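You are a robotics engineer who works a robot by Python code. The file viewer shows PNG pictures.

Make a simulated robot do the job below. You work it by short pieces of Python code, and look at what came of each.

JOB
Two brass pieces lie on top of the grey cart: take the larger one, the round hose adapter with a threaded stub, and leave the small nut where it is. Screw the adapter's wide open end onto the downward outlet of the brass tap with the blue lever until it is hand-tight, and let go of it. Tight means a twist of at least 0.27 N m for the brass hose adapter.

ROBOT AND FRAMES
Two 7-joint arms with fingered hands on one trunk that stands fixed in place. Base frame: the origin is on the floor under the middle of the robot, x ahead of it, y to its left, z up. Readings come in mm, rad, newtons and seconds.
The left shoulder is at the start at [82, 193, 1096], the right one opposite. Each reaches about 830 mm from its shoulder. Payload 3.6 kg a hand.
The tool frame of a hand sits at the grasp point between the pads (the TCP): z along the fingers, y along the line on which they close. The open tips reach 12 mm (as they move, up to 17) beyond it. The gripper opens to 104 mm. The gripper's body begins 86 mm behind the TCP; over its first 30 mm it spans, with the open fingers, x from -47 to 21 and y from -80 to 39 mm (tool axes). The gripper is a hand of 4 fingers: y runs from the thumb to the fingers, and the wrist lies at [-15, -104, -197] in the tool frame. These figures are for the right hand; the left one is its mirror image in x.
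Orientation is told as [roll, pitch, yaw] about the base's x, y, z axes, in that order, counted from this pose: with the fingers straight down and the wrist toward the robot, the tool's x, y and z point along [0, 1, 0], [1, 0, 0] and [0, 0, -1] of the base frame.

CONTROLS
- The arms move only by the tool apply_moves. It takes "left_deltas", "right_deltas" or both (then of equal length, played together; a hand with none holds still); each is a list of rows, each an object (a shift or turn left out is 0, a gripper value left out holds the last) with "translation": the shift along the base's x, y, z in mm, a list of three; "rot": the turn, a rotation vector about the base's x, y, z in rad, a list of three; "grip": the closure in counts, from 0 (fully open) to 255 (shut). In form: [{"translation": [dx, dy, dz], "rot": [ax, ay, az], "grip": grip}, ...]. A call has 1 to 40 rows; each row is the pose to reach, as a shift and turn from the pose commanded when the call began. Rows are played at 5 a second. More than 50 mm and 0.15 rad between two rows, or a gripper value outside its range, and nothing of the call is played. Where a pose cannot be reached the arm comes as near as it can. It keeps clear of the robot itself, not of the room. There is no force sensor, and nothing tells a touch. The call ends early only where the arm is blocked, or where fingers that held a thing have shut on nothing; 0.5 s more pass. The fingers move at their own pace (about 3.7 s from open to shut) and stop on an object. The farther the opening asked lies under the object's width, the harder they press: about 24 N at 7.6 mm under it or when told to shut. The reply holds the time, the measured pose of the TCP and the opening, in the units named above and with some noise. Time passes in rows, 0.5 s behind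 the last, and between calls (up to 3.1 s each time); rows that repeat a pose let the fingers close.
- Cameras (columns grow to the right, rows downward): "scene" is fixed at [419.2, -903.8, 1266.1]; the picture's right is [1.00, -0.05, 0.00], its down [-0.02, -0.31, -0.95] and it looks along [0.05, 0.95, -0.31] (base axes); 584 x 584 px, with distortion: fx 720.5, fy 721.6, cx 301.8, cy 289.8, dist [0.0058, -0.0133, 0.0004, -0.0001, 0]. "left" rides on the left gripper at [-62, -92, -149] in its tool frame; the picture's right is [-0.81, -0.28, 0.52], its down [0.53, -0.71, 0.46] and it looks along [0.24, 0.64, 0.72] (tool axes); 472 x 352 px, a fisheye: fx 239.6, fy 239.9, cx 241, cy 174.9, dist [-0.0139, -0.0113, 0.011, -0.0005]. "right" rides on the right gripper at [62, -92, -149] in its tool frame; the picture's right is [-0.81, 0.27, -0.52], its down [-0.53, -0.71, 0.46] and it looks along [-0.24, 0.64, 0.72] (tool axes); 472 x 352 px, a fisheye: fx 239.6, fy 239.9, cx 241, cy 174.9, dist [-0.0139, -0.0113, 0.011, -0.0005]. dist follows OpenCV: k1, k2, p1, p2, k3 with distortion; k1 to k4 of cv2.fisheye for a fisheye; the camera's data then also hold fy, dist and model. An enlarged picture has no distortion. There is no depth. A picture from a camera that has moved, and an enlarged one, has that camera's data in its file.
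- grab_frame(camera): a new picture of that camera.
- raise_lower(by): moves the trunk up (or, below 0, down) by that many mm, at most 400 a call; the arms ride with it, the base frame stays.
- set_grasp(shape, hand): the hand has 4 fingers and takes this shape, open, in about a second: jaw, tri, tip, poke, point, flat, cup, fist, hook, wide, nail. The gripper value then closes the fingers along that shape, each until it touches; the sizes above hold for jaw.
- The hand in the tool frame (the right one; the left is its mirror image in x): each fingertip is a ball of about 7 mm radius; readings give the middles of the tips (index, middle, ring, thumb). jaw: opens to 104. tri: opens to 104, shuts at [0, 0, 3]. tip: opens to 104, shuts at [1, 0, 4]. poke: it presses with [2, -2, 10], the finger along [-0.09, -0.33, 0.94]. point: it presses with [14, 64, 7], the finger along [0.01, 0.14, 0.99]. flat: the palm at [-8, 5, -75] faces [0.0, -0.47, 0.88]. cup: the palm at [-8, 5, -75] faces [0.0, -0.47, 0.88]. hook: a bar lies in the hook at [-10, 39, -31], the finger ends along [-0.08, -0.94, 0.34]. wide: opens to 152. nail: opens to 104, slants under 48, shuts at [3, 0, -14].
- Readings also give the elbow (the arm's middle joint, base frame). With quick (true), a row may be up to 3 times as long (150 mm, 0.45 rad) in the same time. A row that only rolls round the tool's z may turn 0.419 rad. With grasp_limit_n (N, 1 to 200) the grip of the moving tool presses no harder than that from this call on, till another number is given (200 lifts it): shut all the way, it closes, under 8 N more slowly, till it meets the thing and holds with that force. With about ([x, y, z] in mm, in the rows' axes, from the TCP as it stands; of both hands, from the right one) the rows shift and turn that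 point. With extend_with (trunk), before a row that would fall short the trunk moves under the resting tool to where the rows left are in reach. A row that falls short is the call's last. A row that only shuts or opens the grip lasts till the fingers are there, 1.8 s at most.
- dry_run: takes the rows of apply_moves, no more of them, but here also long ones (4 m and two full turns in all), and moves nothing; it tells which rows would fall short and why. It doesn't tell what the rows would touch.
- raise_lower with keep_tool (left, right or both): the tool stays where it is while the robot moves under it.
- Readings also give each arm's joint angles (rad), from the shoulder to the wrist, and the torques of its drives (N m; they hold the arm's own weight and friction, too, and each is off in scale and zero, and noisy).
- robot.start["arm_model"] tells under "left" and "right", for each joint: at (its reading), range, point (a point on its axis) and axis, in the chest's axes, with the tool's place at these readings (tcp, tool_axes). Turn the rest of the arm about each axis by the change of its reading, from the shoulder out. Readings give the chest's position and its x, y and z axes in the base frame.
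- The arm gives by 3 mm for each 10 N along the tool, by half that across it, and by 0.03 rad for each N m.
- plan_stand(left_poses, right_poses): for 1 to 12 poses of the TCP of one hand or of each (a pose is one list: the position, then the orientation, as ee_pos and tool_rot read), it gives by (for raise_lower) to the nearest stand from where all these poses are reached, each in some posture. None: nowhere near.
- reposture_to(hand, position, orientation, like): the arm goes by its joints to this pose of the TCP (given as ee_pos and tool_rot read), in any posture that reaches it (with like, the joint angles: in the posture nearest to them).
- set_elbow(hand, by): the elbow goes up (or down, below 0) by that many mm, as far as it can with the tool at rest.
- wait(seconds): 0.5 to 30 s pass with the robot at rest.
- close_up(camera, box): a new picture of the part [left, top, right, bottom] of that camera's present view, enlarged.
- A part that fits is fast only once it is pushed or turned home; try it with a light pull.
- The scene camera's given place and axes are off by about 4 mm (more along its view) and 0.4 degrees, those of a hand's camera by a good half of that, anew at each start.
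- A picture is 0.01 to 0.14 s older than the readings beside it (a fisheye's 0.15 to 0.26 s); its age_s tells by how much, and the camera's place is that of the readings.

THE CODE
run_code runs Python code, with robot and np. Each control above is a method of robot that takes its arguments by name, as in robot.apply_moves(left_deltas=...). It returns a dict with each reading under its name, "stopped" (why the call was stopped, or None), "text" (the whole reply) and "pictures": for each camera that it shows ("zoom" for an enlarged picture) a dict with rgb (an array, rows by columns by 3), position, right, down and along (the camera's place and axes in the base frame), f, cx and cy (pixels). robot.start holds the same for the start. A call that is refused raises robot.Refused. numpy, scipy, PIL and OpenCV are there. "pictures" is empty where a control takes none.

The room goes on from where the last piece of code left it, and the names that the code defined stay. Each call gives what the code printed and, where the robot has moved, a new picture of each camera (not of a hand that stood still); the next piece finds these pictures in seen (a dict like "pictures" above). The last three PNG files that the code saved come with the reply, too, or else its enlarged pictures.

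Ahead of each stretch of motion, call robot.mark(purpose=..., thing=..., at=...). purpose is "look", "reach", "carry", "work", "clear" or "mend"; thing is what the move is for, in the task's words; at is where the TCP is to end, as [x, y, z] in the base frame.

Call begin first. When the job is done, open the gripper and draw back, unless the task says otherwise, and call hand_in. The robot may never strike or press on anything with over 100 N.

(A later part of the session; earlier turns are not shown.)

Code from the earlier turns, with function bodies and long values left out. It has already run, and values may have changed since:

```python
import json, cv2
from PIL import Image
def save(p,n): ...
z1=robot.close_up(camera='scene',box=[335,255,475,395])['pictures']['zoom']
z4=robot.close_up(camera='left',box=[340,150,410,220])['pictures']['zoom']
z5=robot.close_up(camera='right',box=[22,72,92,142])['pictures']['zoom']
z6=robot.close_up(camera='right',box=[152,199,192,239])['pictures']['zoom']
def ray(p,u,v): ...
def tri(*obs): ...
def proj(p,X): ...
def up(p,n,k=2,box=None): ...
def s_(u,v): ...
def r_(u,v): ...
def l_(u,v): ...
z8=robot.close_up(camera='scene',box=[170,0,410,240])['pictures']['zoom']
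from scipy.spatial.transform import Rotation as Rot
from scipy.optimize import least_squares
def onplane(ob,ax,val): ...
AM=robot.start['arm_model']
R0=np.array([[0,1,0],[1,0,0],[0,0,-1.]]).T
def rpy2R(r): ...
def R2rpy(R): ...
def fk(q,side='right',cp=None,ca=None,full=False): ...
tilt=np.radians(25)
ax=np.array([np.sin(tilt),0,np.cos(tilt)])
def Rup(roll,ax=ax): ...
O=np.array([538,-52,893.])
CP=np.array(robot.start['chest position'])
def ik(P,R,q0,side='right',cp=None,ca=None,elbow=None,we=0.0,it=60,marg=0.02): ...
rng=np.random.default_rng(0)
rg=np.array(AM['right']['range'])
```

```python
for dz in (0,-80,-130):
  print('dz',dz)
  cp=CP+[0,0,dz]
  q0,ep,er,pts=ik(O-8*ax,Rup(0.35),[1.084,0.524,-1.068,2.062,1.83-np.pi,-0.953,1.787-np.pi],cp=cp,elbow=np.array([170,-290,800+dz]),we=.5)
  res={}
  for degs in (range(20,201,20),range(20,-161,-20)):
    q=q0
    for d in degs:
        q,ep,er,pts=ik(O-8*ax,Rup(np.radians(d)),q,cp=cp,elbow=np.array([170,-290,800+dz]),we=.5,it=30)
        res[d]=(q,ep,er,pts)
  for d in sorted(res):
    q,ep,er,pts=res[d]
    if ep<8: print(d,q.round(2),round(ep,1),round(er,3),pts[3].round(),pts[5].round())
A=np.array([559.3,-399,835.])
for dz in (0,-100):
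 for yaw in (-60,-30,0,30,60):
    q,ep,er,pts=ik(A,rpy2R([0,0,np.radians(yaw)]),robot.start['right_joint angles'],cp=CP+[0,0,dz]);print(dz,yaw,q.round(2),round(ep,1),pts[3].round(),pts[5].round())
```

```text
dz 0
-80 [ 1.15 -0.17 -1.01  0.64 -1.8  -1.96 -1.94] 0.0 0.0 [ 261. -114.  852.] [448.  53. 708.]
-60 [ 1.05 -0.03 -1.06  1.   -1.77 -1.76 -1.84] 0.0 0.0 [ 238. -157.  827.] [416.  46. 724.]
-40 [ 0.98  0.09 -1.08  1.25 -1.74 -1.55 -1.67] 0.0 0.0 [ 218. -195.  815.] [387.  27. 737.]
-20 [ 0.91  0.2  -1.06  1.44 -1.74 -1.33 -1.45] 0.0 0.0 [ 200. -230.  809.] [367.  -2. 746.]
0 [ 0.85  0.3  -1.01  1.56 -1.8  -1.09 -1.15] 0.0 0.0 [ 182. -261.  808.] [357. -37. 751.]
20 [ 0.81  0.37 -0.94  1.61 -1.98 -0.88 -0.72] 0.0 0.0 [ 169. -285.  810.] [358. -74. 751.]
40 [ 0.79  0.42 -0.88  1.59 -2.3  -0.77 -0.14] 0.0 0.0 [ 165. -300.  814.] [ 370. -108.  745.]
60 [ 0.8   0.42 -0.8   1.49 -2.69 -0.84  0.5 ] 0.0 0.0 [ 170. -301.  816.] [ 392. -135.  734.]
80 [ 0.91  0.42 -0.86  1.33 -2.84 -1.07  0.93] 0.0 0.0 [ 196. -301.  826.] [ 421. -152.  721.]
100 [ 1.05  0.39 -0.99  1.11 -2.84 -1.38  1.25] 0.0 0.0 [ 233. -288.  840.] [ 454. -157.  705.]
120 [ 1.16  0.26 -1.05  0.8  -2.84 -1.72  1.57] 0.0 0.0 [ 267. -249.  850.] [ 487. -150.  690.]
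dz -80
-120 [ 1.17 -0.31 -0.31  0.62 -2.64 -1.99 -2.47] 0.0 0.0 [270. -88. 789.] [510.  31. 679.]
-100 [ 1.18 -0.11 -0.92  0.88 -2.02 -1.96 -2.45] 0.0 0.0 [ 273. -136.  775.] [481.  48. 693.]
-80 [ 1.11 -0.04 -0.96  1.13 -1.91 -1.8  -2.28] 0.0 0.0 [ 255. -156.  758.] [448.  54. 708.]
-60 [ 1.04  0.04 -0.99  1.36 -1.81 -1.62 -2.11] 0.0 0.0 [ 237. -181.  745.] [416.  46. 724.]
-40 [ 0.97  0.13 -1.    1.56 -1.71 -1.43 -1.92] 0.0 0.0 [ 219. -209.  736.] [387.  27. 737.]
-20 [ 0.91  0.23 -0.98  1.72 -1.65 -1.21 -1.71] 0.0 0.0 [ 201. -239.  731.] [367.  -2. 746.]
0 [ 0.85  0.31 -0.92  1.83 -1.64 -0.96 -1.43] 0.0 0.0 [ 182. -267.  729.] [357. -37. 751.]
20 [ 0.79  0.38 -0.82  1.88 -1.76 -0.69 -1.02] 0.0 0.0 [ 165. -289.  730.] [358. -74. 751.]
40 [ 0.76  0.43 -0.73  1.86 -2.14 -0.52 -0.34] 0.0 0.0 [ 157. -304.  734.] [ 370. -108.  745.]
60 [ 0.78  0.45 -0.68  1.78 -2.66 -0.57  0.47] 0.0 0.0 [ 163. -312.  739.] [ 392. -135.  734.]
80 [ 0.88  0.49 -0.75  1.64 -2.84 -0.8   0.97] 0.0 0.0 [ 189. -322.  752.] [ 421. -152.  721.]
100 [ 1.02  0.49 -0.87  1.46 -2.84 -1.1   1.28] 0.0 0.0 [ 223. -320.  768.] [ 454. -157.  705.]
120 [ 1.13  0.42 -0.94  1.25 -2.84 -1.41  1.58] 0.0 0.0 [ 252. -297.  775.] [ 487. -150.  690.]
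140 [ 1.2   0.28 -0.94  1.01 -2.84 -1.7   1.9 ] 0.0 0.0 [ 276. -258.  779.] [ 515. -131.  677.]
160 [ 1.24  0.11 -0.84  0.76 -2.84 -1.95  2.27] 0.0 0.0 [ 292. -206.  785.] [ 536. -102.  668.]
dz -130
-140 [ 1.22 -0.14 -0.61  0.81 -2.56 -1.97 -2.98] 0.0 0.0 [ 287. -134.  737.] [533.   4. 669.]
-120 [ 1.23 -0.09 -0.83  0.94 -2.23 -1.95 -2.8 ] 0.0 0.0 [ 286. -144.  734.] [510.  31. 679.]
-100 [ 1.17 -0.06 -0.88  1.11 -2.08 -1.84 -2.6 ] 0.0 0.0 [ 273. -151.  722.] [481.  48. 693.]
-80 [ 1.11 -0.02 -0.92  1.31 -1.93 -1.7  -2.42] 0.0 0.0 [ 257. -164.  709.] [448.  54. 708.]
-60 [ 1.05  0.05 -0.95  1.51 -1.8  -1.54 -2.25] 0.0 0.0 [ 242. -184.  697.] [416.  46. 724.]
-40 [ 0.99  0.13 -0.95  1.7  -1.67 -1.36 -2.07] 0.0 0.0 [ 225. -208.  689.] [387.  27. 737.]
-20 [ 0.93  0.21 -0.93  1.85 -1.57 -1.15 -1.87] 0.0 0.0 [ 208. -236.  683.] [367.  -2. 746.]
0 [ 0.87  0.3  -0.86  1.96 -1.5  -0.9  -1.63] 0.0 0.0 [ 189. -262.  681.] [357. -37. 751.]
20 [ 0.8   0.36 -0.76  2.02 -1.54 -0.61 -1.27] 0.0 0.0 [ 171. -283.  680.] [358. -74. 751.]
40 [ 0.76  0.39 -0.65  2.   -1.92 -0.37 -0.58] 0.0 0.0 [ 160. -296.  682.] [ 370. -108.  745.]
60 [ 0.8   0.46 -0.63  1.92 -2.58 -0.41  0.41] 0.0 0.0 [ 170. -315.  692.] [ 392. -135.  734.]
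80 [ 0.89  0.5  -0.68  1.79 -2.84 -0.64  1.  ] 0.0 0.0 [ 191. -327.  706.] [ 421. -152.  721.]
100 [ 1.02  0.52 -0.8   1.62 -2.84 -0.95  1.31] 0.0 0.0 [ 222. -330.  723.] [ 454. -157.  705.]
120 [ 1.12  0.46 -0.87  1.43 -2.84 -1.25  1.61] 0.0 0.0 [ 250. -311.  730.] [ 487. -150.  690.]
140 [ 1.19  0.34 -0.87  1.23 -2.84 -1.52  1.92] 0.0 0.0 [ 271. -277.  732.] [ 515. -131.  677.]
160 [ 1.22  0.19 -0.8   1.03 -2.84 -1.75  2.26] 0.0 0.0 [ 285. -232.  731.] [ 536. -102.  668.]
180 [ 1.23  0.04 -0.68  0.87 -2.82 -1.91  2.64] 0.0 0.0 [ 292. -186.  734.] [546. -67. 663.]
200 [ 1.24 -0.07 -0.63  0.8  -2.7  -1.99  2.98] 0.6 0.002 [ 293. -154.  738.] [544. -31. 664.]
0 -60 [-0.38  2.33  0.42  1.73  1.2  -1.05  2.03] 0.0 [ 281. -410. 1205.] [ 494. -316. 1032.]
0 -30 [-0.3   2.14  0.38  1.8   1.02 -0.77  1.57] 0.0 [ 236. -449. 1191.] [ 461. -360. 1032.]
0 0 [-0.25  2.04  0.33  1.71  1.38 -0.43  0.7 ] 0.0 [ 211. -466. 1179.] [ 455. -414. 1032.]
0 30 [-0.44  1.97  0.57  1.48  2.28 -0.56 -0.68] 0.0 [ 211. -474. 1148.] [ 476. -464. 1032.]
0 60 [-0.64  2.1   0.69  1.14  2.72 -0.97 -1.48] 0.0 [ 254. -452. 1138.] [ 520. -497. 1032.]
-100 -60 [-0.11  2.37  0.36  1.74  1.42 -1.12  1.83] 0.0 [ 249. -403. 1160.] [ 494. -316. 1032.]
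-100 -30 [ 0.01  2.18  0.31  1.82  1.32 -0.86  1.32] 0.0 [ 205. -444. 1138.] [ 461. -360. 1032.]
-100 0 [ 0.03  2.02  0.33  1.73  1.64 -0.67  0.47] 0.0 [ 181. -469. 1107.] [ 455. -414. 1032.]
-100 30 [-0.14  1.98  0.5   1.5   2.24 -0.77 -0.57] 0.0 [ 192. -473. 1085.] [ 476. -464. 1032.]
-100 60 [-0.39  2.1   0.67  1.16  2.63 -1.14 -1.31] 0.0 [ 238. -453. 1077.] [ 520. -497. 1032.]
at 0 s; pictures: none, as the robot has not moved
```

```python
cur=dict(robot.start)
Pc=np.array(cur['right_ee_pos']);Rc=rpy2R([0,0,0])
def row(P,R,P0,R0_,grip=None):
    d={'translation':[float(x) for x in P-P0],'rot':[float(x) for x in Rot.from_matrix(R@R0_.T).as_rotvec()]}
    if grip is not None: d['grip']=int(grip)
    return d
def slerp(Ra,Rb,t): return Rot.from_rotvec(t*Rot.from_matrix(Rb@Ra.T).as_rotvec()).as_matrix()@Ra
Rg=rpy2R([0,0,0])
print(Rot.from_matrix(Rup(-0.5)@Rg.T).as_rotvec())
way=[(A,Rg),(A+[0,0,100],Rg),(np.array([510,-240,960.]),slerp(Rg,Rup(-.5),.33)),(np.array([470,-110,920.]),slerp(Rg,Rup(-.5),.67)),(O-40*ax,Rup(-.5))]
for tail in ([-30,-40,-50,-60,-70,-80,-90],[-30,0,30,50,60,70,80,90,100,110,120,130]):
    w=way+[(O-8*ax,Rup(np.radians(d))) for d in tail]
    r=robot.dry_run(right_deltas=[row(P,R,Pc,Rc) for P,R in w]);print(r)
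```

```text
[ 2.875 -0.734 -0.637]
{'stopped': None, 'text': 'every row is in reach\nright fingertips at the last pose, as now bent (base frame): [[531.0, -110.0, 891.0], [547.0, -111.0, 885.0], [561.0, -111.0, 874.0], [536.0, 7.0, 888.0]]', 'every row is in reach': '', 'right fingertips at the last pose, as now bent (base frame)': [[531.0, -110.0, 891.0], [547.0, -111.0, 885.0], [561.0, -111.0, 874.0], [536.0, 7.0, 888.0]], 'pictures': {}}
{'stopped': None, 'text': 'every row is in reach\nright fingertips at the last pose, as now bent (base frame): [[507.0, -4.0, 903.0], [495.0, -14.0, 909.0], [481.0, -25.0, 911.0], [570.0, -97.0, 872.0]]', 'every row is in reach': '', 'right fingertips at the last pose, as now bent (base frame)': [[507.0, -4.0, 903.0], [495.0, -14.0, 909.0], [481.0, -25.0, 911.0], [570.0, -97.0, 872.0]], 'pictures': {}}
at 0 s; pictures: scene
```

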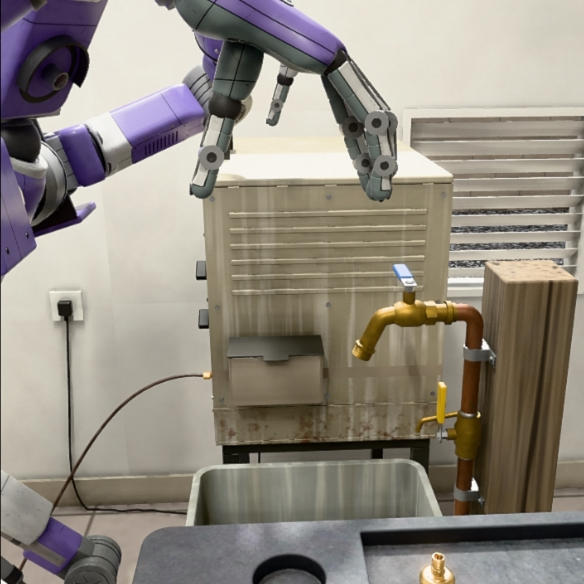

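```python
for tail in (list(range(-30,-181,-10)),[-30,-60,-30,0,30,60]+list(range(90,221,10))):
    w=way+[(O-8*ax,Rup(np.radians(d))) for d in tail]
    r=robot.dry_run(right_deltas=[row(P,R,Pc,Rc) for P,R in w]);print(list(enumerate(tail,6)));print(r['text'])
# adapter shape from the scene picture
za=robot.close_up(camera='scene',box=[412,536,460,584])['pictures']['zoom']; save(za,'a.png')
print({k:(v if k!='rgb' else v.shape) for k,v in za.items()})
```

```text
[(6, -30), (7, -40), (8, -50), (9, -60), (10, -70), (11, -80), (12, -90), (13, -100), (14, -110), (15, -120), (16, -130), (17, -140), (18, -150), (19, -160), (20, -170), (21, -180)]
right hand would fall short: row 13, 14, 15, 16, 17, 18, 19, 20, 21 (row 13: joint 2, 6 at its end (1 is at the shoulder); short by 1.0 mm and 0.175 rad; the last pose is in reach with the trunk moved by -150.0 mm; with extend_with the robot looks for a place from which the rows are in reach)
right fingertips at the last pose, as now bent (base frame): [[484.0, -46.0, 913.0], [483.0, -63.0, 915.0], [482.0, -80.0, 911.0], [590.0, -52.0, 863.0]]
[(6, -30), (7, -60), (8, -30), (9, 0), (10, 30), (11, 60), (12, 90), (13, 100), (14, 110), (15, 120), (16, 130), (17, 140), (18, 150), (19, 160), (20, 170), (21, 180), (22, 190), (23, 200), (24, 210), (25, 220)]
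right hand would fall short: row 17, 18, 19, 20, 21, 22, 23, 24, 25 (row 17: joint 5, 6 at its end (1 is at the shoulder); short by 1.0 mm and 0.087 rad; the last pose is in reach with the trunk moved by -150.0 mm; with extend_with the robot looks for a place from which the rows are in reach)
right fingertips at the last pose, as now bent (base frame): [[493.0, -85.0, 909.0], [502.0, -99.0, 906.0], [511.0, -112.0, 898.0], [577.0, -14.0, 869.0]]
{'position': array([ 419.2, -903.8, 1266.1]), 'right': array([ 0.999, -0.052,  0.   ]), 'down': array([-0.016, -0.312, -0.95 ]), 'along': array([ 0.05 ,  0.949, -0.313]), 'f': 8763.9, 'cx': -1339.3, 'cy': -2986.5, 'age_s': 0.024, 'rgb': (584, 584, 3)}
at 0 s; pictures: scene, a.png
```

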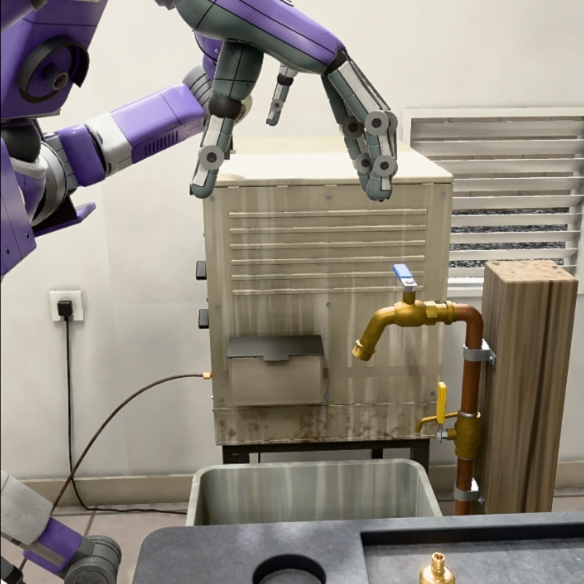

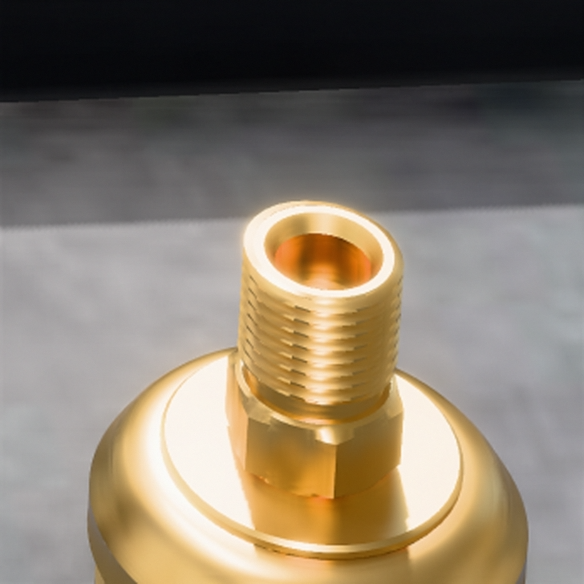

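```python
cmdP=np.array(robot.start['right_ee_pos']);cmdR=rpy2R([0,0,0]);cmdG=0
LOG=[]
def show(r,keys=('time','right_ee_pos','right_tool_rot','right_opening','right_fingertips','right_joint angles','right_joint torques','right_elbow','chest position')):
    print('stopped:',r['stopped'])
    for k in keys: print('  ',k,r.get(k))
def play(poses,quiet=False,**kw):
    global cmdP,cmdR,cmdG,last
    rows=[row(P,R,cmdP,cmdR,g) for P,R,g in poses]
    r=robot.apply_moves(right_deltas=rows,**kw)
    cmdP,cmdR=np.array(poses[-1][0],float),poses[-1][1]
    gs=[g for _,_,g in poses if g is not None]
    if gs: cmdG=gs[-1]
    last=r;LOG.append((cmdP.copy(),cmdR.copy(),r))
    if not quiet or r['stopped']: show(r)
    print('  err pos',np.array(r['right_ee_pos'])-cmdP,'rot',Rot.from_matrix(rpy2R(r['right_tool_rot'])@cmdR.T).as_rotvec())
    return r
def ease(t): return t*t*(3-2*t)
def line(P,R,n,g=None):
    P=np.array(P,float)
    return [(cmdP+(P-cmdP)*ease(i/n),slerp(cmdR,R,ease(i/n)),None if g is None else round(cmdG+(g-cmdG)*i/n)) for i in range(1,n+1)]
robot.mark(purpose='reach',thing='brass hose adapter',at=[558,-397,838])
r=robot.set_grasp(shape='tri',hand='right');print(r['text'])
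r=play(line([558,-397,905],Rg,13,g=115))
print(r['text'])
```

```text
time: 0.9
left_ee_pos: [491.8, 100.2, 1176.0]
left_tool_rot: [-0.001, 0.001, 0.001]
left_opening: 103.8
left_shape: jaw
left_fingertips: [[-5.6, 57.8, 2.8], [10.7, 59.1, 4.1], [27.6, 59.3, -0.3], [-0.1, -59.1, 1.9]]
left_joint angles: [2.443, 0.559, -0.986, 1.803, 1.353, -2.011, 1.108]
left_joint torques: [15.58, -0.12, 5.15, -2.29, -0.62, 0.28, 0.0]
left_elbow: [343.1, 337.2, 1194.9]
right_ee_pos: [436.1, -408.8, 1176.6]
right_tool_rot: [0.002, 0.001, -0.001]
right_opening: 101.9
right_shape: tri
right_fingertips: [[9.0, 57.8, 2.7], [-9.4, 59.0, 4.3], [-24.8, -8.4, -49.5], [0.4, -58.3, 2.2]]
right_joint angles: [0.745, 1.969, 0.396, 1.703, 1.909, -1.421, 0.276]
right_joint torques: [6.29, 11.13, 5.89, -2.26, -0.12, 0.63, 0.08]
right_elbow: [87.7, -475.6, 1228.9]
trunk travel left (down, up): [-328.0, 208.0]
chest position: [65.9, -0.0, 1108.0]
chest axes: [[0.8402, 0.0, -0.5423], [0.0, 1.0, 0.0], [0.5423, 0.0, 0.8402]]
stopped: None
   time 4.0
   right_ee_pos [559.3, -397.2, 906.3]
   right_tool_rot [0.002, 0.001, -0.001]
   right_opening 57.2
   right_fingertips [[8.4, 36.4, 4.5], [-8.4, 36.2, 3.3], [-25.2, -6.8, -55.7], [-0.2, -36.0, 2.9]]
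   right_joint angles [-0.044, 2.014, 0.337, 1.738, 1.56, -0.611, 0.531]
   right_joint torques [12.17, 8.39, 6.72, -2.26, -0.24, 0.6, 0.1]
   right_elbow [187.5, -470.0, 1196.6]
   chest position [65.9, -0.0, 1108.0]
  err pos [ 1.3 -0.2  1.3] rot [ 0.002  0.001 -0.001]
time: 4.0
left_ee_pos: [491.8, 100.1, 1176.1]
left_tool_rot: [-0.001, 0.001, 0.001]
left_opening: 103.8
left_shape: jaw
left_fingertips: [[-5.6, 57.8, 2.8], [10.7, 59.1, 4.1], [27.6, 59.3, -0.3], [-0.1, -59.1, 1.9]]
left_joint angles: [2.443, 0.559, -0.986, 1.803, 1.353, -2.011, 1.108]
left_joint torques: [15.56, -0.19, 5.3, -2.14, -0.61, 0.34, 0.03]
left_elbow: [342.3, 335.6, 1196.4]
right_ee_pos: [559.3, -397.2, 906.3]
right_tool_rot: [0.002, 0.001, -0.001]
right_opening: 57.2
right_shape: tri
right_fingertips: [[8.4, 36.4, 4.5], [-8.4, 36.2, 3.3], [-25.2, -6.8, -55.7], [-0.2, -36.0, 2.9]]
right_joint angles: [-0.044, 2.014, 0.337, 1.738, 1.56, -0.611, 0.531]
right_joint torques: [12.17, 8.39, 6.72, -2.26, -0.24, 0.6, 0.1]
right_elbow: [187.5, -470.0, 1196.6]
right joints allow a turn about the tool's z of: [2.618, -1.745]
trunk travel left (down, up): [-328.0, 208.0]
chest position: [65.9, -0.0, 1108.0]
chest axes: [[0.8402, 0.0, -0.5423], [0.0, 1.0, 0.0], [0.5423, 0.0, 0.8402]]
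at 4 s; pictures: scene, right
```

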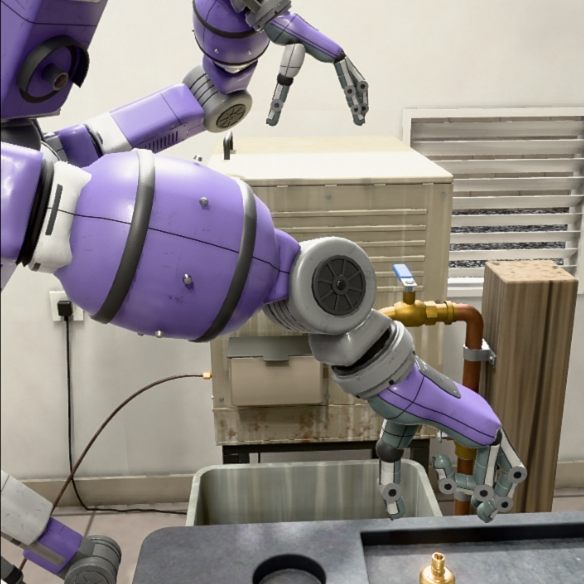

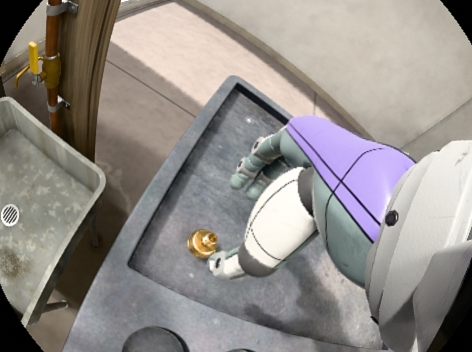

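```python
P1=dict(seen);R1=last
zb=robot.close_up(camera='right',box=[177,218,227,268])['pictures']['zoom']; up(zb,'a.png',2)
zc=robot.close_up(camera='scene',box=[370,444,510,584])['pictures']['zoom']; up(zc,'b.png',2)
zd=robot.close_up(camera='right',box=[120,190,240,310])['pictures']['zoom']; up(zd,'c.png',2)
for z in (zb,zc,zd): print({k:(v if k!='rgb' else v.shape) for k,v in z.items()})
```

```text
{'position': array([ 467.2, -335.5, 1054.3]), 'right': array([ 0.276, -0.81 ,  0.517]), 'down': array([-0.715, -0.533, -0.454]), 'along': array([ 0.643, -0.244, -0.726]), 'f': 1760.8, 'cx': 543.3, 'cy': -295.1, 'age_s': 0.236, 'rgb': (472, 472, 3)}
{'position': array([ 419.2, -903.8, 1266.1]), 'right': array([ 0.999, -0.052,  0.   ]), 'down': array([-0.016, -0.312, -0.95 ]), 'along': array([ 0.05 ,  0.949, -0.313]), 'f': 3005.9, 'cx': -284.3, 'cy': -641.1, 'age_s': 0.03, 'rgb': (584, 584, 3)}
{'position': array([ 467.2, -335.5, 1054.3]), 'right': array([ 0.276, -0.81 ,  0.517]), 'down': array([-0.715, -0.533, -0.454]), 'along': array([ 0.643, -0.244, -0.726]), 'f': 726.2, 'cx': 469.6, 'cy': -45.9, 'age_s': 0.236, 'rgb': (472, 472, 3)}
at 4 s; pictures: a.png, b.png, c.png
```

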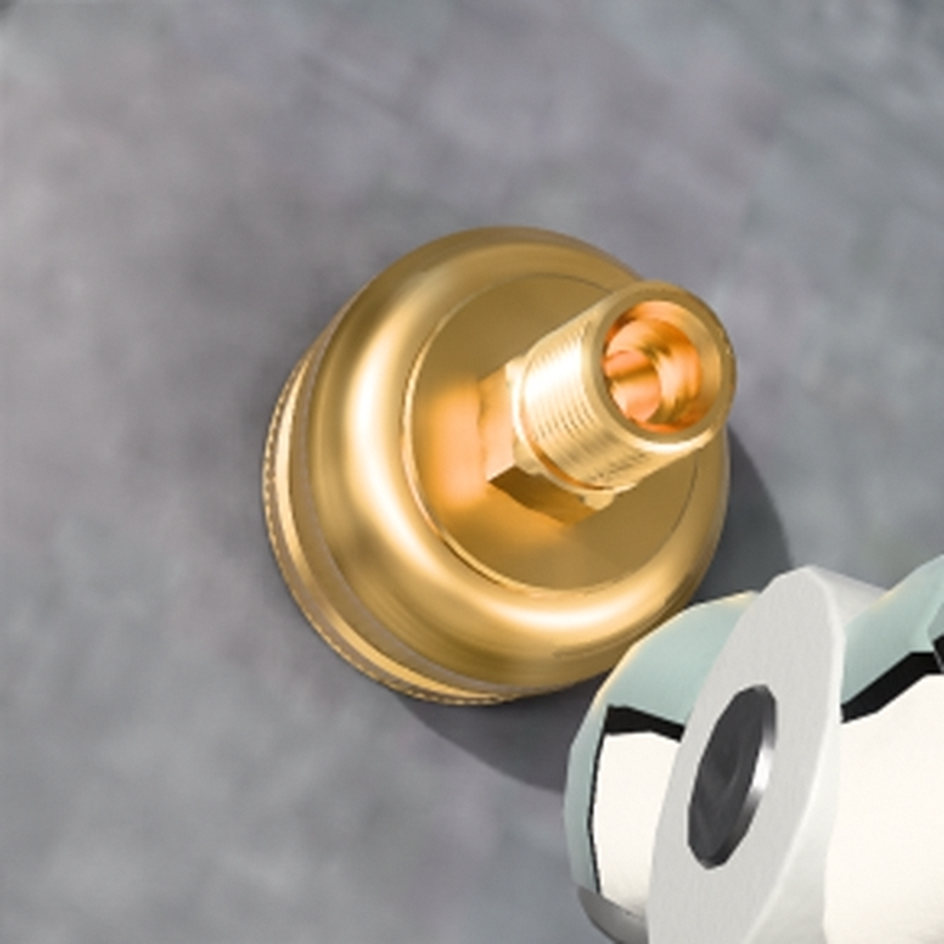

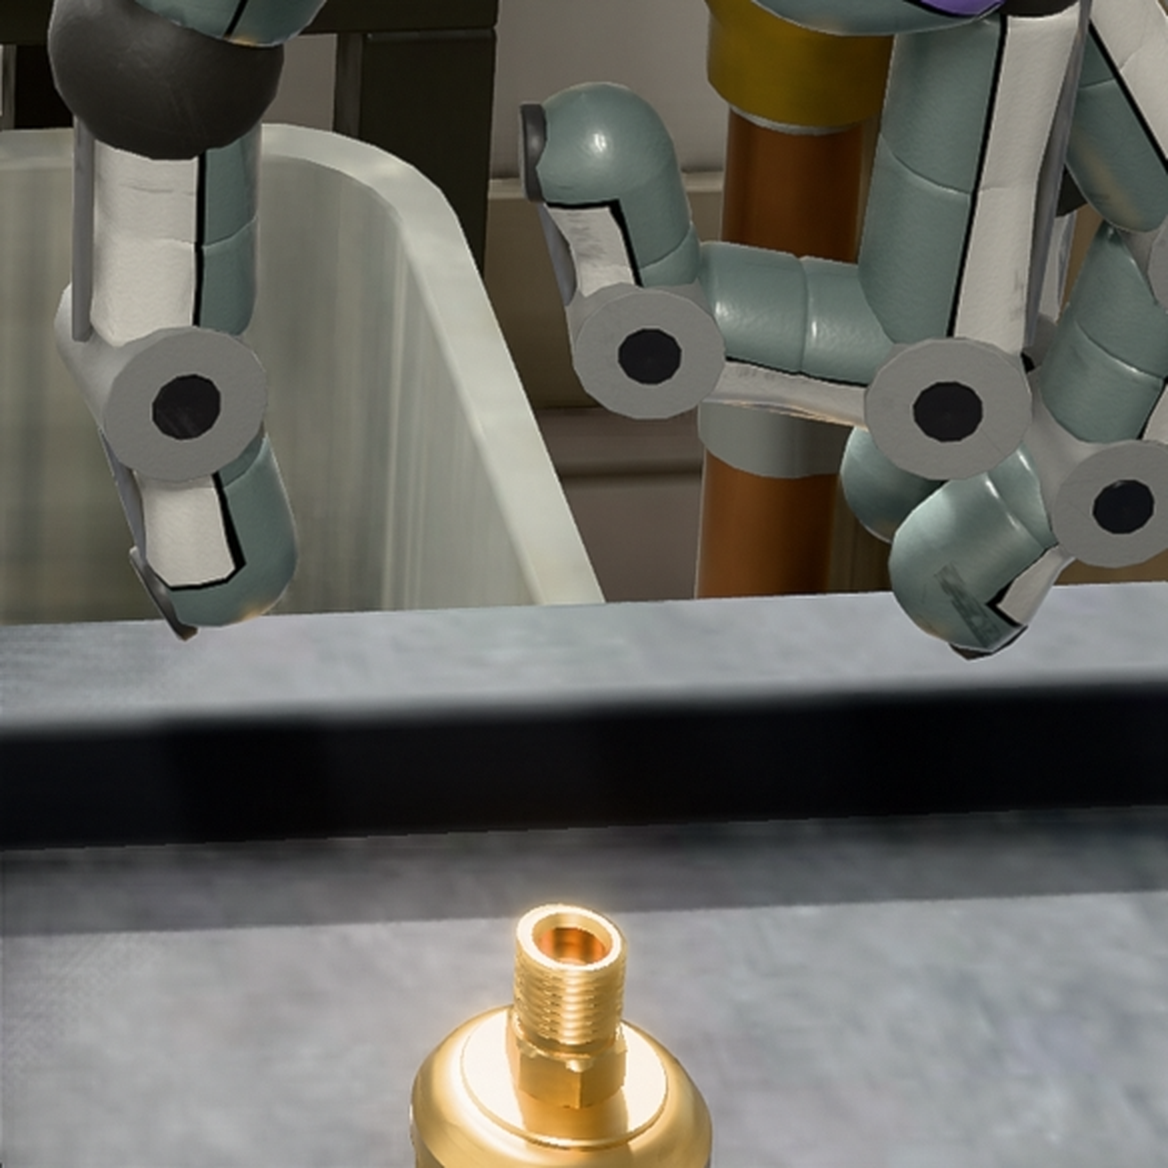

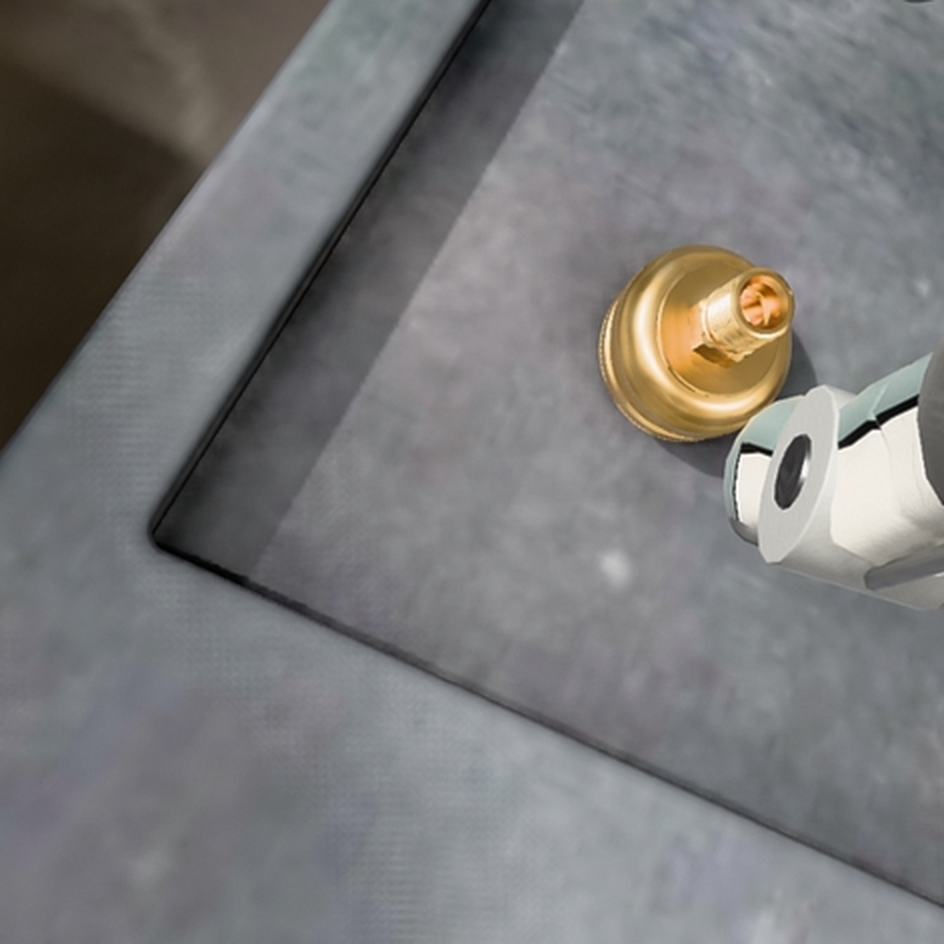

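```python
def tips(r,side='right'): return np.array(r[side+'_ee_pos'])+np.array(r[side+'_fingertips'])@rpy2R(r[side+'_tool_rot']).T
print(proj(zc,tips(R1))*2+.5); print(proj(z8,tips(robot.start)),proj(z8,tips(robot.start,'left')));print(proj(zb,tips(R1))*2+.5)
def h(p,u,v,k=2): return (p,(u+.5)/k-.5,(v+.5)/k-.5)
print('stub',tri(h(zc,571,938),h(zb,663,365)), tri(h(zb,663,365),(z6,263,210)))
print('plate',tri((za,312,453),h(zb,556,432)))
ze=robot.close_up(camera='scene',box=[255,30,375,150])['pictures']['zoom']; up(ze,'a.png',2)
print(proj(ze,tips(R1,'left'))*2+.5)
zf=robot.close_up(camera='right',box=[15,25,85,115])['pictures']['zoom']; up(zf,'b.png',2)
zg=robot.close_up(camera='right',box=[215,130,295,210])['pictures']['zoom']; up(zg,'c.png',2)
print(proj(zg,tips(R1))*2+.5)
```

```text
[[900.662 512.384]
 [947.646 603.434]
 [594.569 187.726]
 [209.376 571.82 ]]
[[489.223 464.441]
 [499.191 479.449]
 [510.515 478.136]
 [ 83.101 468.158]] [[459.8   302.048]
 [458.33  301.697]
 [455.129 291.187]
 [250.904 300.336]]
[[1084.257 -490.735]
 [1322.336 -348.082]
 [2226.606   81.322]
 [ 815.897  754.321]]
stub (array([ 559.802, -398.415,  857.756]), [2.58, 2.58]) (array([ 559.07 , -399.351,  854.521]), [0.57, 0.57])
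plate (array([ 560.006, -398.729,  840.816]), [2.63, 2.63])
[[1012.708  915.412]
 [1006.826  914.018]
 [ 994.017  871.974]
 [ 176.813  908.561]]
[[ 302.679  607.993]
 [ 488.621  719.406]
 [1194.864 1054.774]
 [  93.088 1580.392]]
at 4 s; pictures: a.png, b.png, c.png
```

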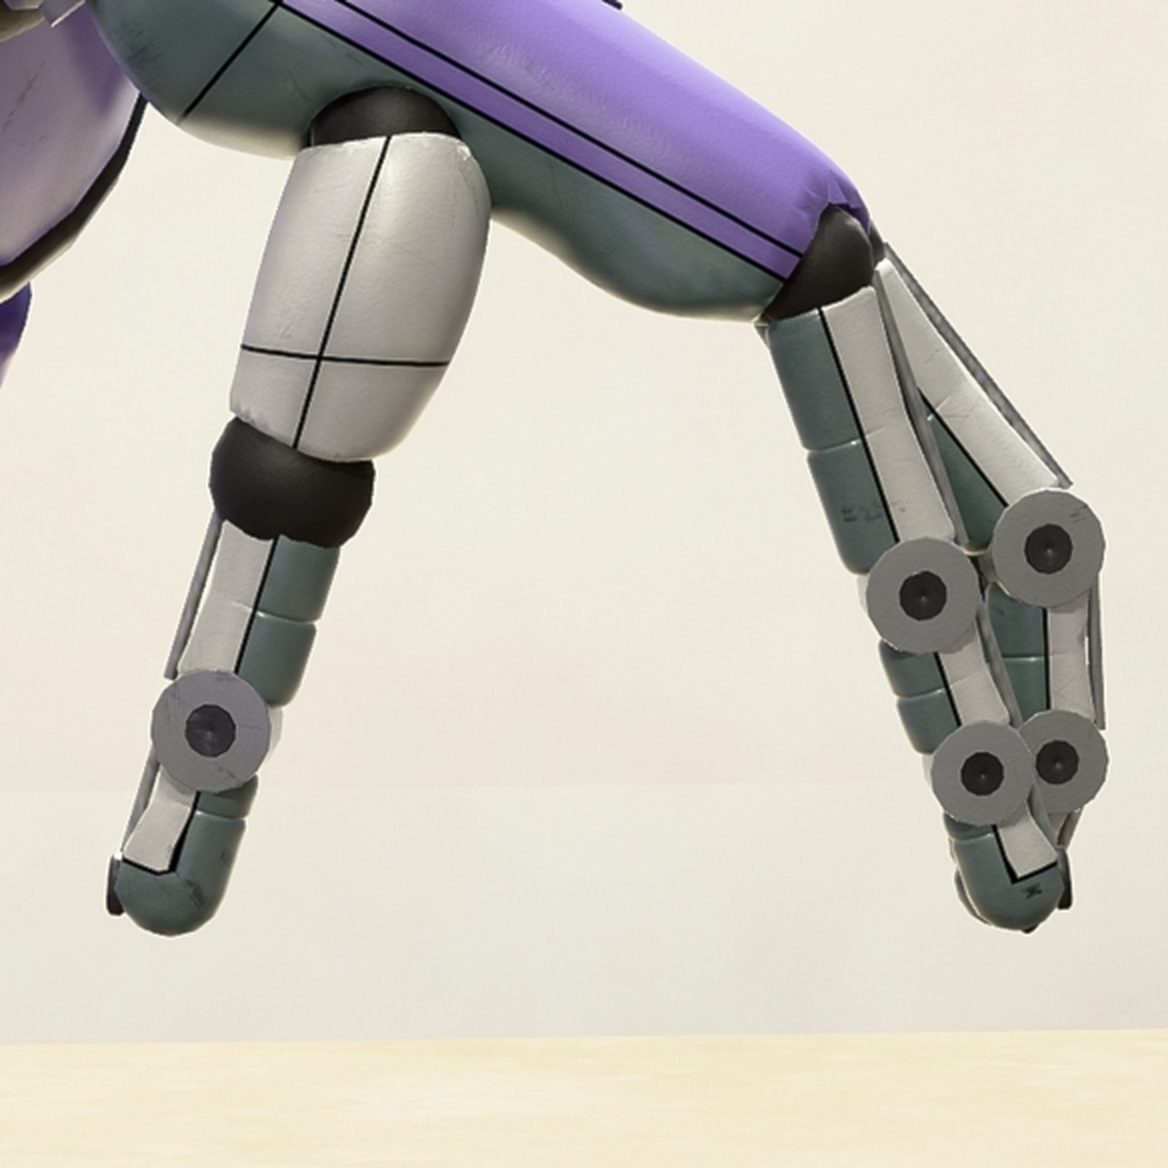

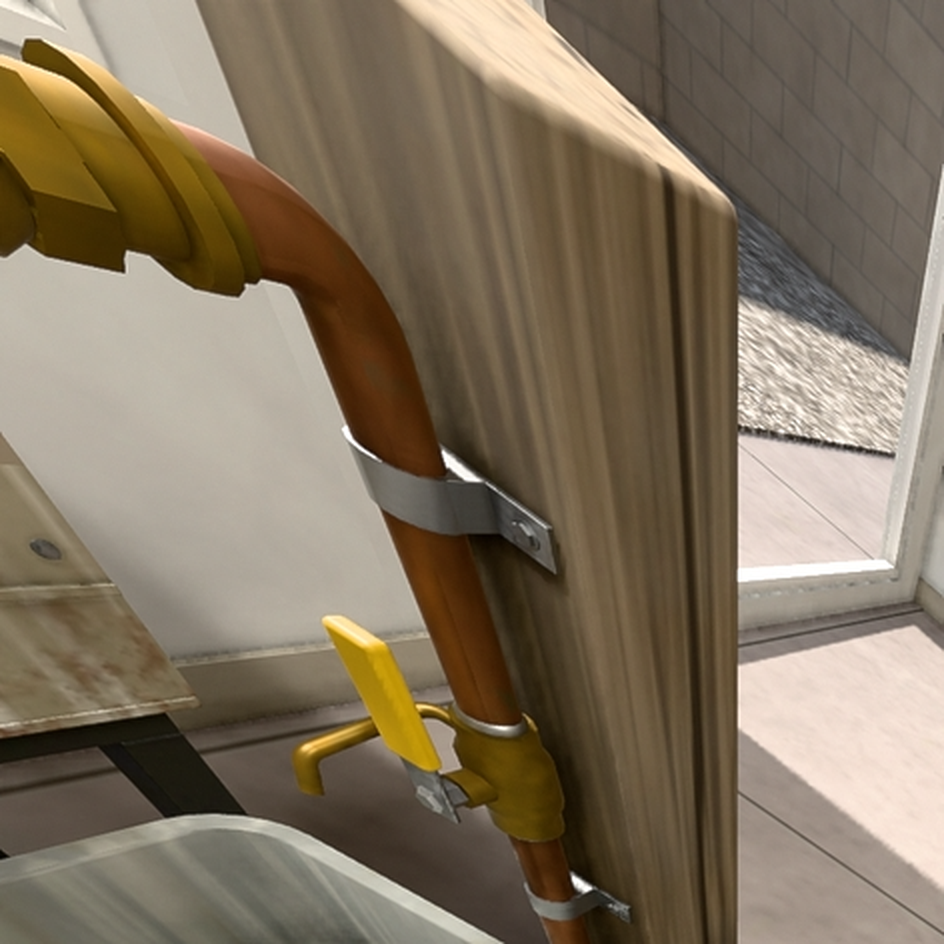

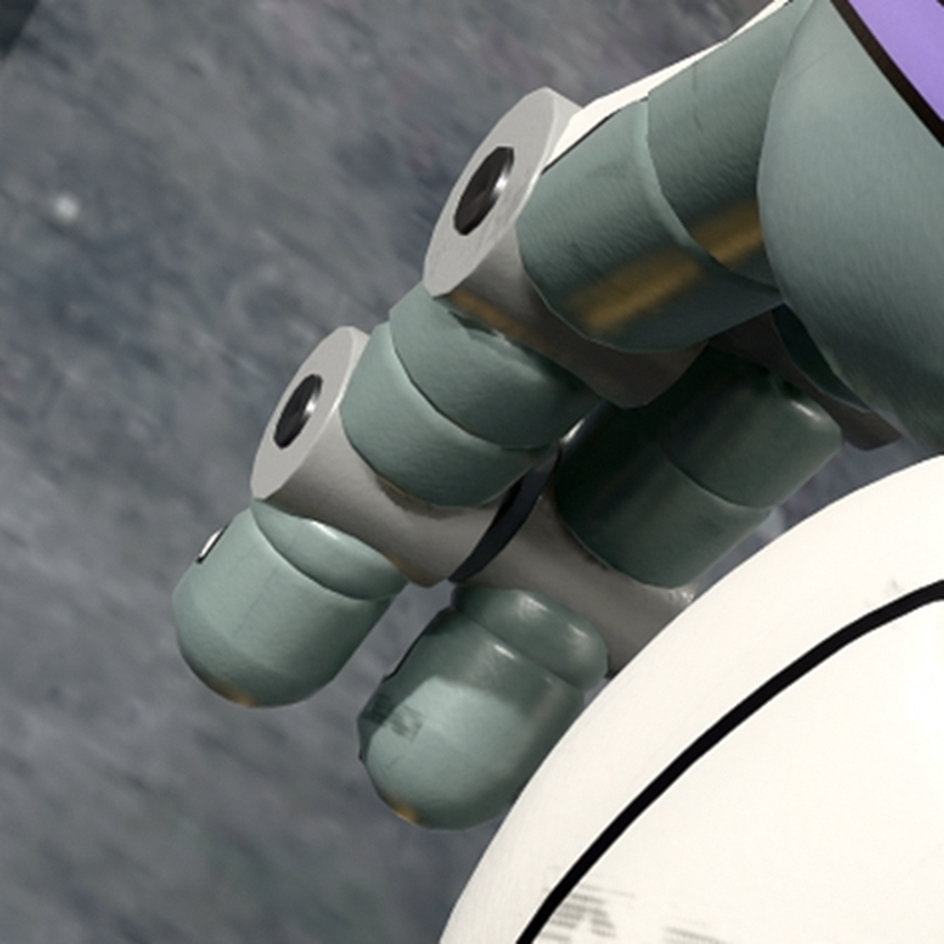

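```python
CAL={'scene':np.zeros(6),'right':np.zeros(6),'left':np.zeros(6)}
def cor(p,cam,c=None):
    c=CAL[cam] if c is None else c
    M=np.stack([p['right'],p['down'],p['along']],1);U,_,Vt=np.linalg.svd(M);M=U@Vt
    q=dict(p);q['position']=np.array(p['position'])+M@c[:3]
    M=M@Rot.from_rotvec(c[3:]).as_matrix();q['right'],q['down'],q['along']=M.T
    return q
sc=lambda o,s=.6:('scene',)+o+(s,)
rc=lambda o,s=.6:('right',)+o+(s,)
lc=lambda o,s=.6:('left',)+o+(s,)
FE={'stub':[sc(h(zc,571,938),.3),rc(h(zb,663,365),.3),rc((z6,263,210),.5)],
'plate':[sc((za,312,453),.3),rc(h(zb,556,432),.3)],
'bolt':[sc((z1,311,111)),lc((z4,122,69)),rc((z5,284,163))],
'collar':[sc((z1,127,383),1),lc((z4,248,301),1),rc((z5,231,322),1)],
'spot':[rc(h(zd,615,567),.4),rc((z6,183,355),.5)],
'pa':[sc(s_(1010,567),2),rc(r_(329,179),2),lc(l_(1033,299),2),rc(h(zf,494,90),2)],
'pb':[sc(s_(1157,562),2),rc(r_(402,139),2),lc(l_(961,235),2),rc(h(zf,736,212),2)],
'pc':[sc(s_(971,524),2),rc(r_(254,134),2),lc(l_(921,368),2)],
'drain':[rc(r_(157,632),1.5),lc(l_(1167,776),1.5),rc((P1['right'],9.5,214.5),2)],
'ybolt':[rc(h(zf,428,797),1),rc((z5,396,362),1),lc((z4,113,239),1)],
}
T1=tips(R1);TL=tips(R1,'left');T0=tips(robot.start)
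KN=[(T1[0],sc(h(zc,912,472))),(T1[1],sc(h(zc,962,572))),(T1[2],sc(h(zc,603,152))),(T1[3],sc(h(zc,222,552),1)),
(TL[3],sc(h(ze,168,884),1)),(TL[0],sc(h(ze,1008,880),1)),(T0[3],sc((z8,78,458),1)),
(T1[0],rc(h(zg,262,618))),(T1[1],rc(h(zg,452,737)))]
def rres(X,ob,cal):
    cam,p,u,v,s=ob;o,d=ray(cor(p,cam,cal[cam]),u,v);return np.cross(X-o,d)/s
PRI={'scene':np.array([3,3,6,.005,.005,.005]),'right':np.array([2,2,3,.003,.003,.003]),'left':np.array([2,2,3,.003,.003,.003])}
def BA():
    names=list(FE);X0=[tri(*[o[1:4] for o in FE[n]])[0] for n in names]
    def f(x):
        cal={c:x[6*i:6*i+6]*PRI[c] for i,c in enumerate(CAL)};r=[x[:18]]
        for j,n in enumerate(names):
            for ob in FE[n]: r.append(rres(x[18+3*j:21+3*j],ob,cal))
        for X,ob in KN: r.append(rres(X,ob,cal))
        return np.concatenate(r)
    s=least_squares(f,np.r_[np.zeros(18),np.ravel(X0)])
    sd=np.sqrt(np.diag(np.linalg.inv(s.jac.T@s.jac)))
    for i,c in enumerate(CAL): CAL[c]=s.x[6*i:6*i+6]*PRI[c];print(c,CAL[c][:3],np.degrees(CAL[c][3:]))
    out={}
    for j,n in enumerate(names):
        X=s.x[18+3*j:21+3*j];out[n]=X;print(n,X,sd[18+3*j:21+3*j].round(1),[round(float(np.linalg.norm(rres(X,ob,CAL))*ob[4]),1) for ob in FE[n]])
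    print([round(float(np.linalg.norm(rres(X,ob,CAL))*ob[4]),1) for X,ob in KN])
    return out
XF=BA()
def circ(C,a,r,n=90):
    a=np.array(a,float)/np.linalg.norm(a);u=np.cross(a,[0,1,.01]);u/=np.linalg.norm(u);v=np.cross(a,u);t=np.linspace(0,2*np.pi,n)[:,None]
    return C+r*(np.cos(t)*u+np.sin(t)*v)
def overlay(p,cam,curves,name,k=2):
    im=cv2.resize(p['rgb'],None,fx=k,fy=k,interpolation=cv2.INTER_CUBIC).copy();q=cor(p,cam)
    cols=[(255,0,0),(0,255,0),(0,0,255),(0,255,255),(255,0,255)]
    for i,c in enumerate(curves):
        for u,v in (proj(q,c)+.5)*k-.5: cv2.circle(im,(int(round(u)),int(round(v))),1,cols[i%5],-1)
    Image.fromarray(im).save(name)
c=XF['stub'][:2]
cv=[circ(np.r_[c,z],[0,0,1],r) for z,r in ((XF['stub'][2],5.6),(XF['plate'][2],10.6),(XF['plate'][2]-6,15.5),(XF['plate'][2]-15,15.5))]
overlay(zb,'right',cv,'a.png');overlay(za,'scene',cv,'b.png')
```

```text
scene [1.374 1.535 1.444] [-0.136 -0.118  0.392]
right [ 3.133 -1.526 -0.306] [-0.071 -0.061  0.004]
left [-1.075 -1.106  1.496] [-0.12   0.011  0.031]
stub [ 560.029 -400.847  856.943] [0.4 0.5 0.6] [0.0, 0.2, 0.5]
plate [ 560.078 -401.122  839.901] [0.4 0.5 0.6] [0.1, 0.1]
bolt [598.364 -51.588 988.68 ] [0.8 1.3 0.9] [0.3, 0.5, 0.2]
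collar [544.445 -51.326 901.843] [0.9 1.5 1.3] [0.4, 0.3, 0.1]
spot [ 525.53  -404.255  825.913] [1.1 1.  3.6] [0.2, 0.3]
pa [706.557 -93.26  997.54 ] [1.7 1.9 1.5] [1.3, 1.9, 1.3, 2.2]
pb [795.027 -94.158 997.993] [2.  1.9 1.5] [0.8, 1.3, 1.6, 1.1]
pc [707.116  -8.127 999.731] [1.9 2.2 1.8] [0.4, 1.1, 1.4]
drain [481.888 -49.19  505.487] [1.4 2.1 5. ] [1.8, 2.0, 0.7]
ybolt [645.593 -51.558 770.445] [1.3 1.6 1.9] [0.4, 0.3, 0.6]
[0.5, 0.4, 0.2, 1.1, 0.7, 0.1, 0.6, 0.5, 0.2]
at 4 s; pictures: a.png, b.png
```

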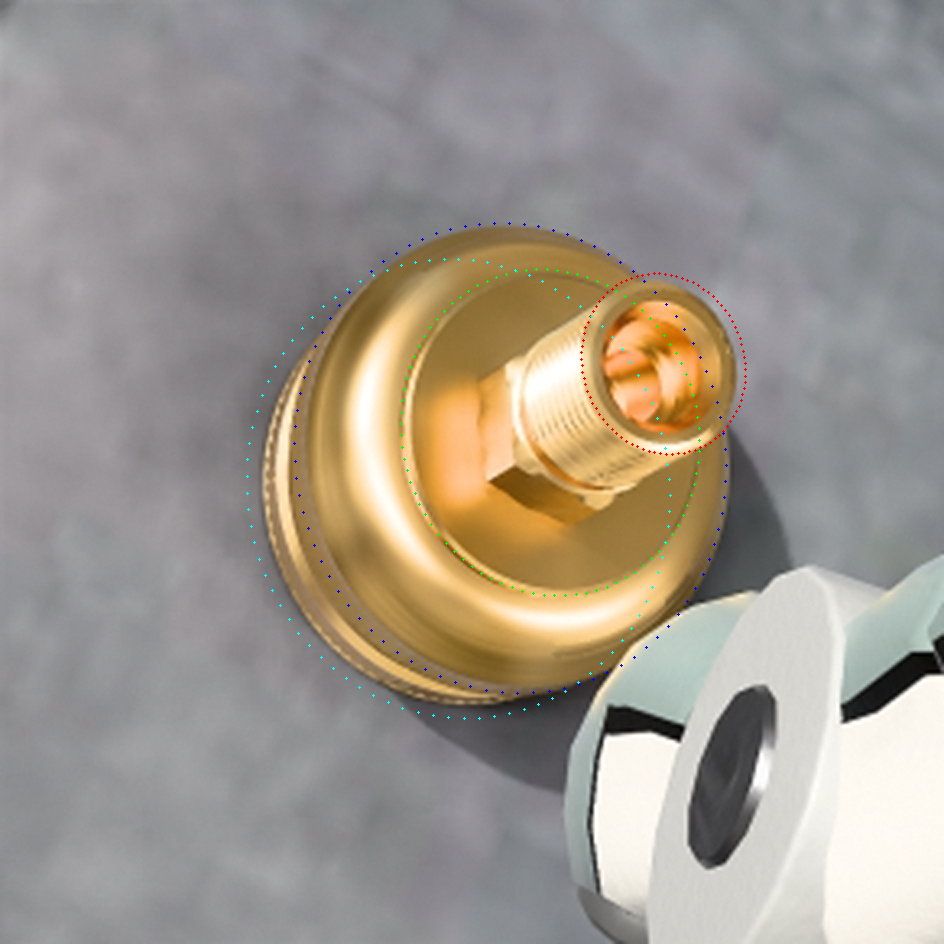

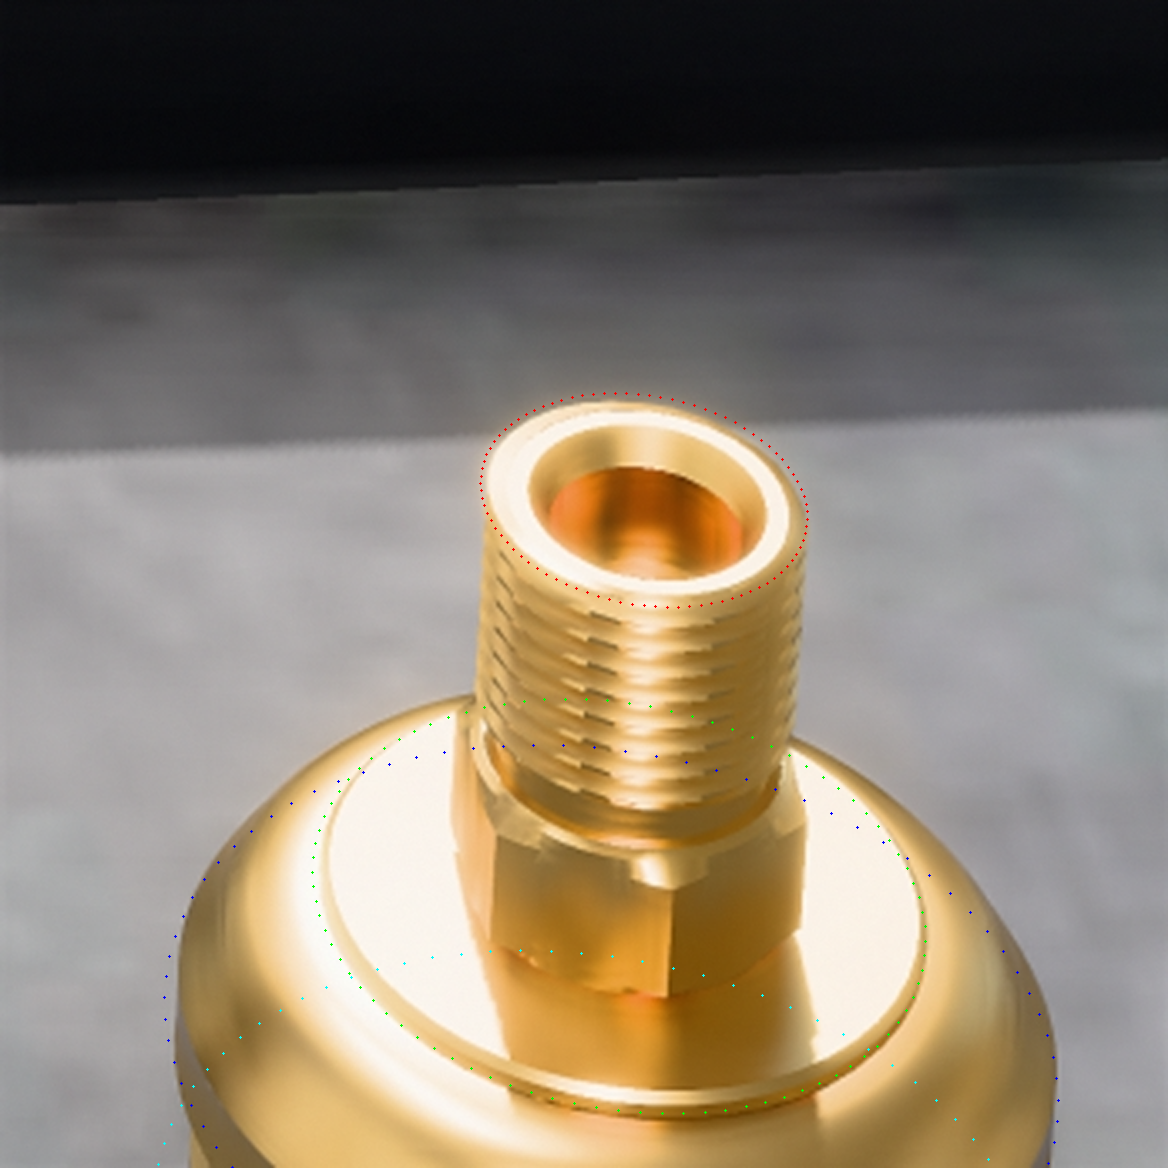

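```python
def co(cam,o): return (cor(o[0],cam),)+tuple(o[1:])
for z in (820,823,826,829):
    print(z,'wall foot scene',onplane(co('scene',h(zc,570,829)),2,z),'right',onplane(co('right',h(zd,330,250)),2,z),' shadow edge',onplane(co('scene',h(zc,400,921)),2,z),onplane(co('right',h(zd,420,280)),2,z))
def ortho(p,cam,z,xs,ys):
    X,Y=np.meshgrid(xs,ys);uv=proj(cor(p,cam),np.stack([X.ravel(),Y.ravel(),np.full(X.size,z)],1)).astype(np.float32)
    g=cv2.cvtColor(p['rgb'],cv2.COLOR_RGB2GRAY).astype(np.float32)
    return cv2.remap(g,uv[:,0].reshape(X.shape),uv[:,1].reshape(X.shape),cv2.INTER_LINEAR,borderValue=0)
zh=robot.close_up(camera='scene',box=[360,484,460,584])['pictures']['zoom']
xs=np.arange(508,540,.25);ys=np.arange(-380,-345,.25)
for z in range(816,833):
    a=ortho(zh,'scene',z,xs,ys);b=ortho(zd,'right',z,xs,ys)
    f=lambda i:(cv2.GaussianBlur(i,(0,0),2)-cv2.GaussianBlur(i,(0,0),12)).ravel()
    print(z,round(np.corrcoef(f(a),f(b))[0,1],3),(a==0).mean(),(b==0).mean())
```

```text
820 wall foot scene [ 576.862 -336.899  820.   ] right [ 549.638 -343.614  820.   ]  shadow edge [ 554.356 -351.335  820.   ] [ 551.958 -357.87   820.   ]
823 wall foot scene [ 575.806 -340.722  823.   ] right [ 548.616 -343.532  823.   ]  shadow edge [ 553.453 -355.061  823.   ] [ 550.907 -357.607  823.   ]
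826 wall foot scene [ 574.751 -344.545  826.   ] right [ 547.594 -343.45   826.   ]  shadow edge [ 552.549 -358.787  826.   ] [ 549.856 -357.345  826.   ]
829 wall foot scene [ 573.696 -348.368  829.   ] right [ 546.572 -343.368  829.   ]  shadow edge [ 551.646 -362.513  829.   ] [ 548.804 -357.083  829.   ]
816 0.441 0.0 0.0
817 0.524 0.0 0.0
818 0.439 0.0 0.0
819 0.235 0.0 0.0
820 0.056 0.0 0.0
821 -0.043 0.0 0.0
822 -0.042 0.0 0.0
823 0.143 0.0 0.0
824 0.585 0.0 0.0
825 0.925 0.0 0.0
826 0.587 0.0 0.0
827 0.231 0.0 0.0
828 0.212 0.0 0.0
829 0.173 0.0 0.0
830 0.085 0.0 0.0
831 0.064 0.0 0.0
832 0.062 0.0 0.0
at 4 s; pictures: 047_zoom.png
```

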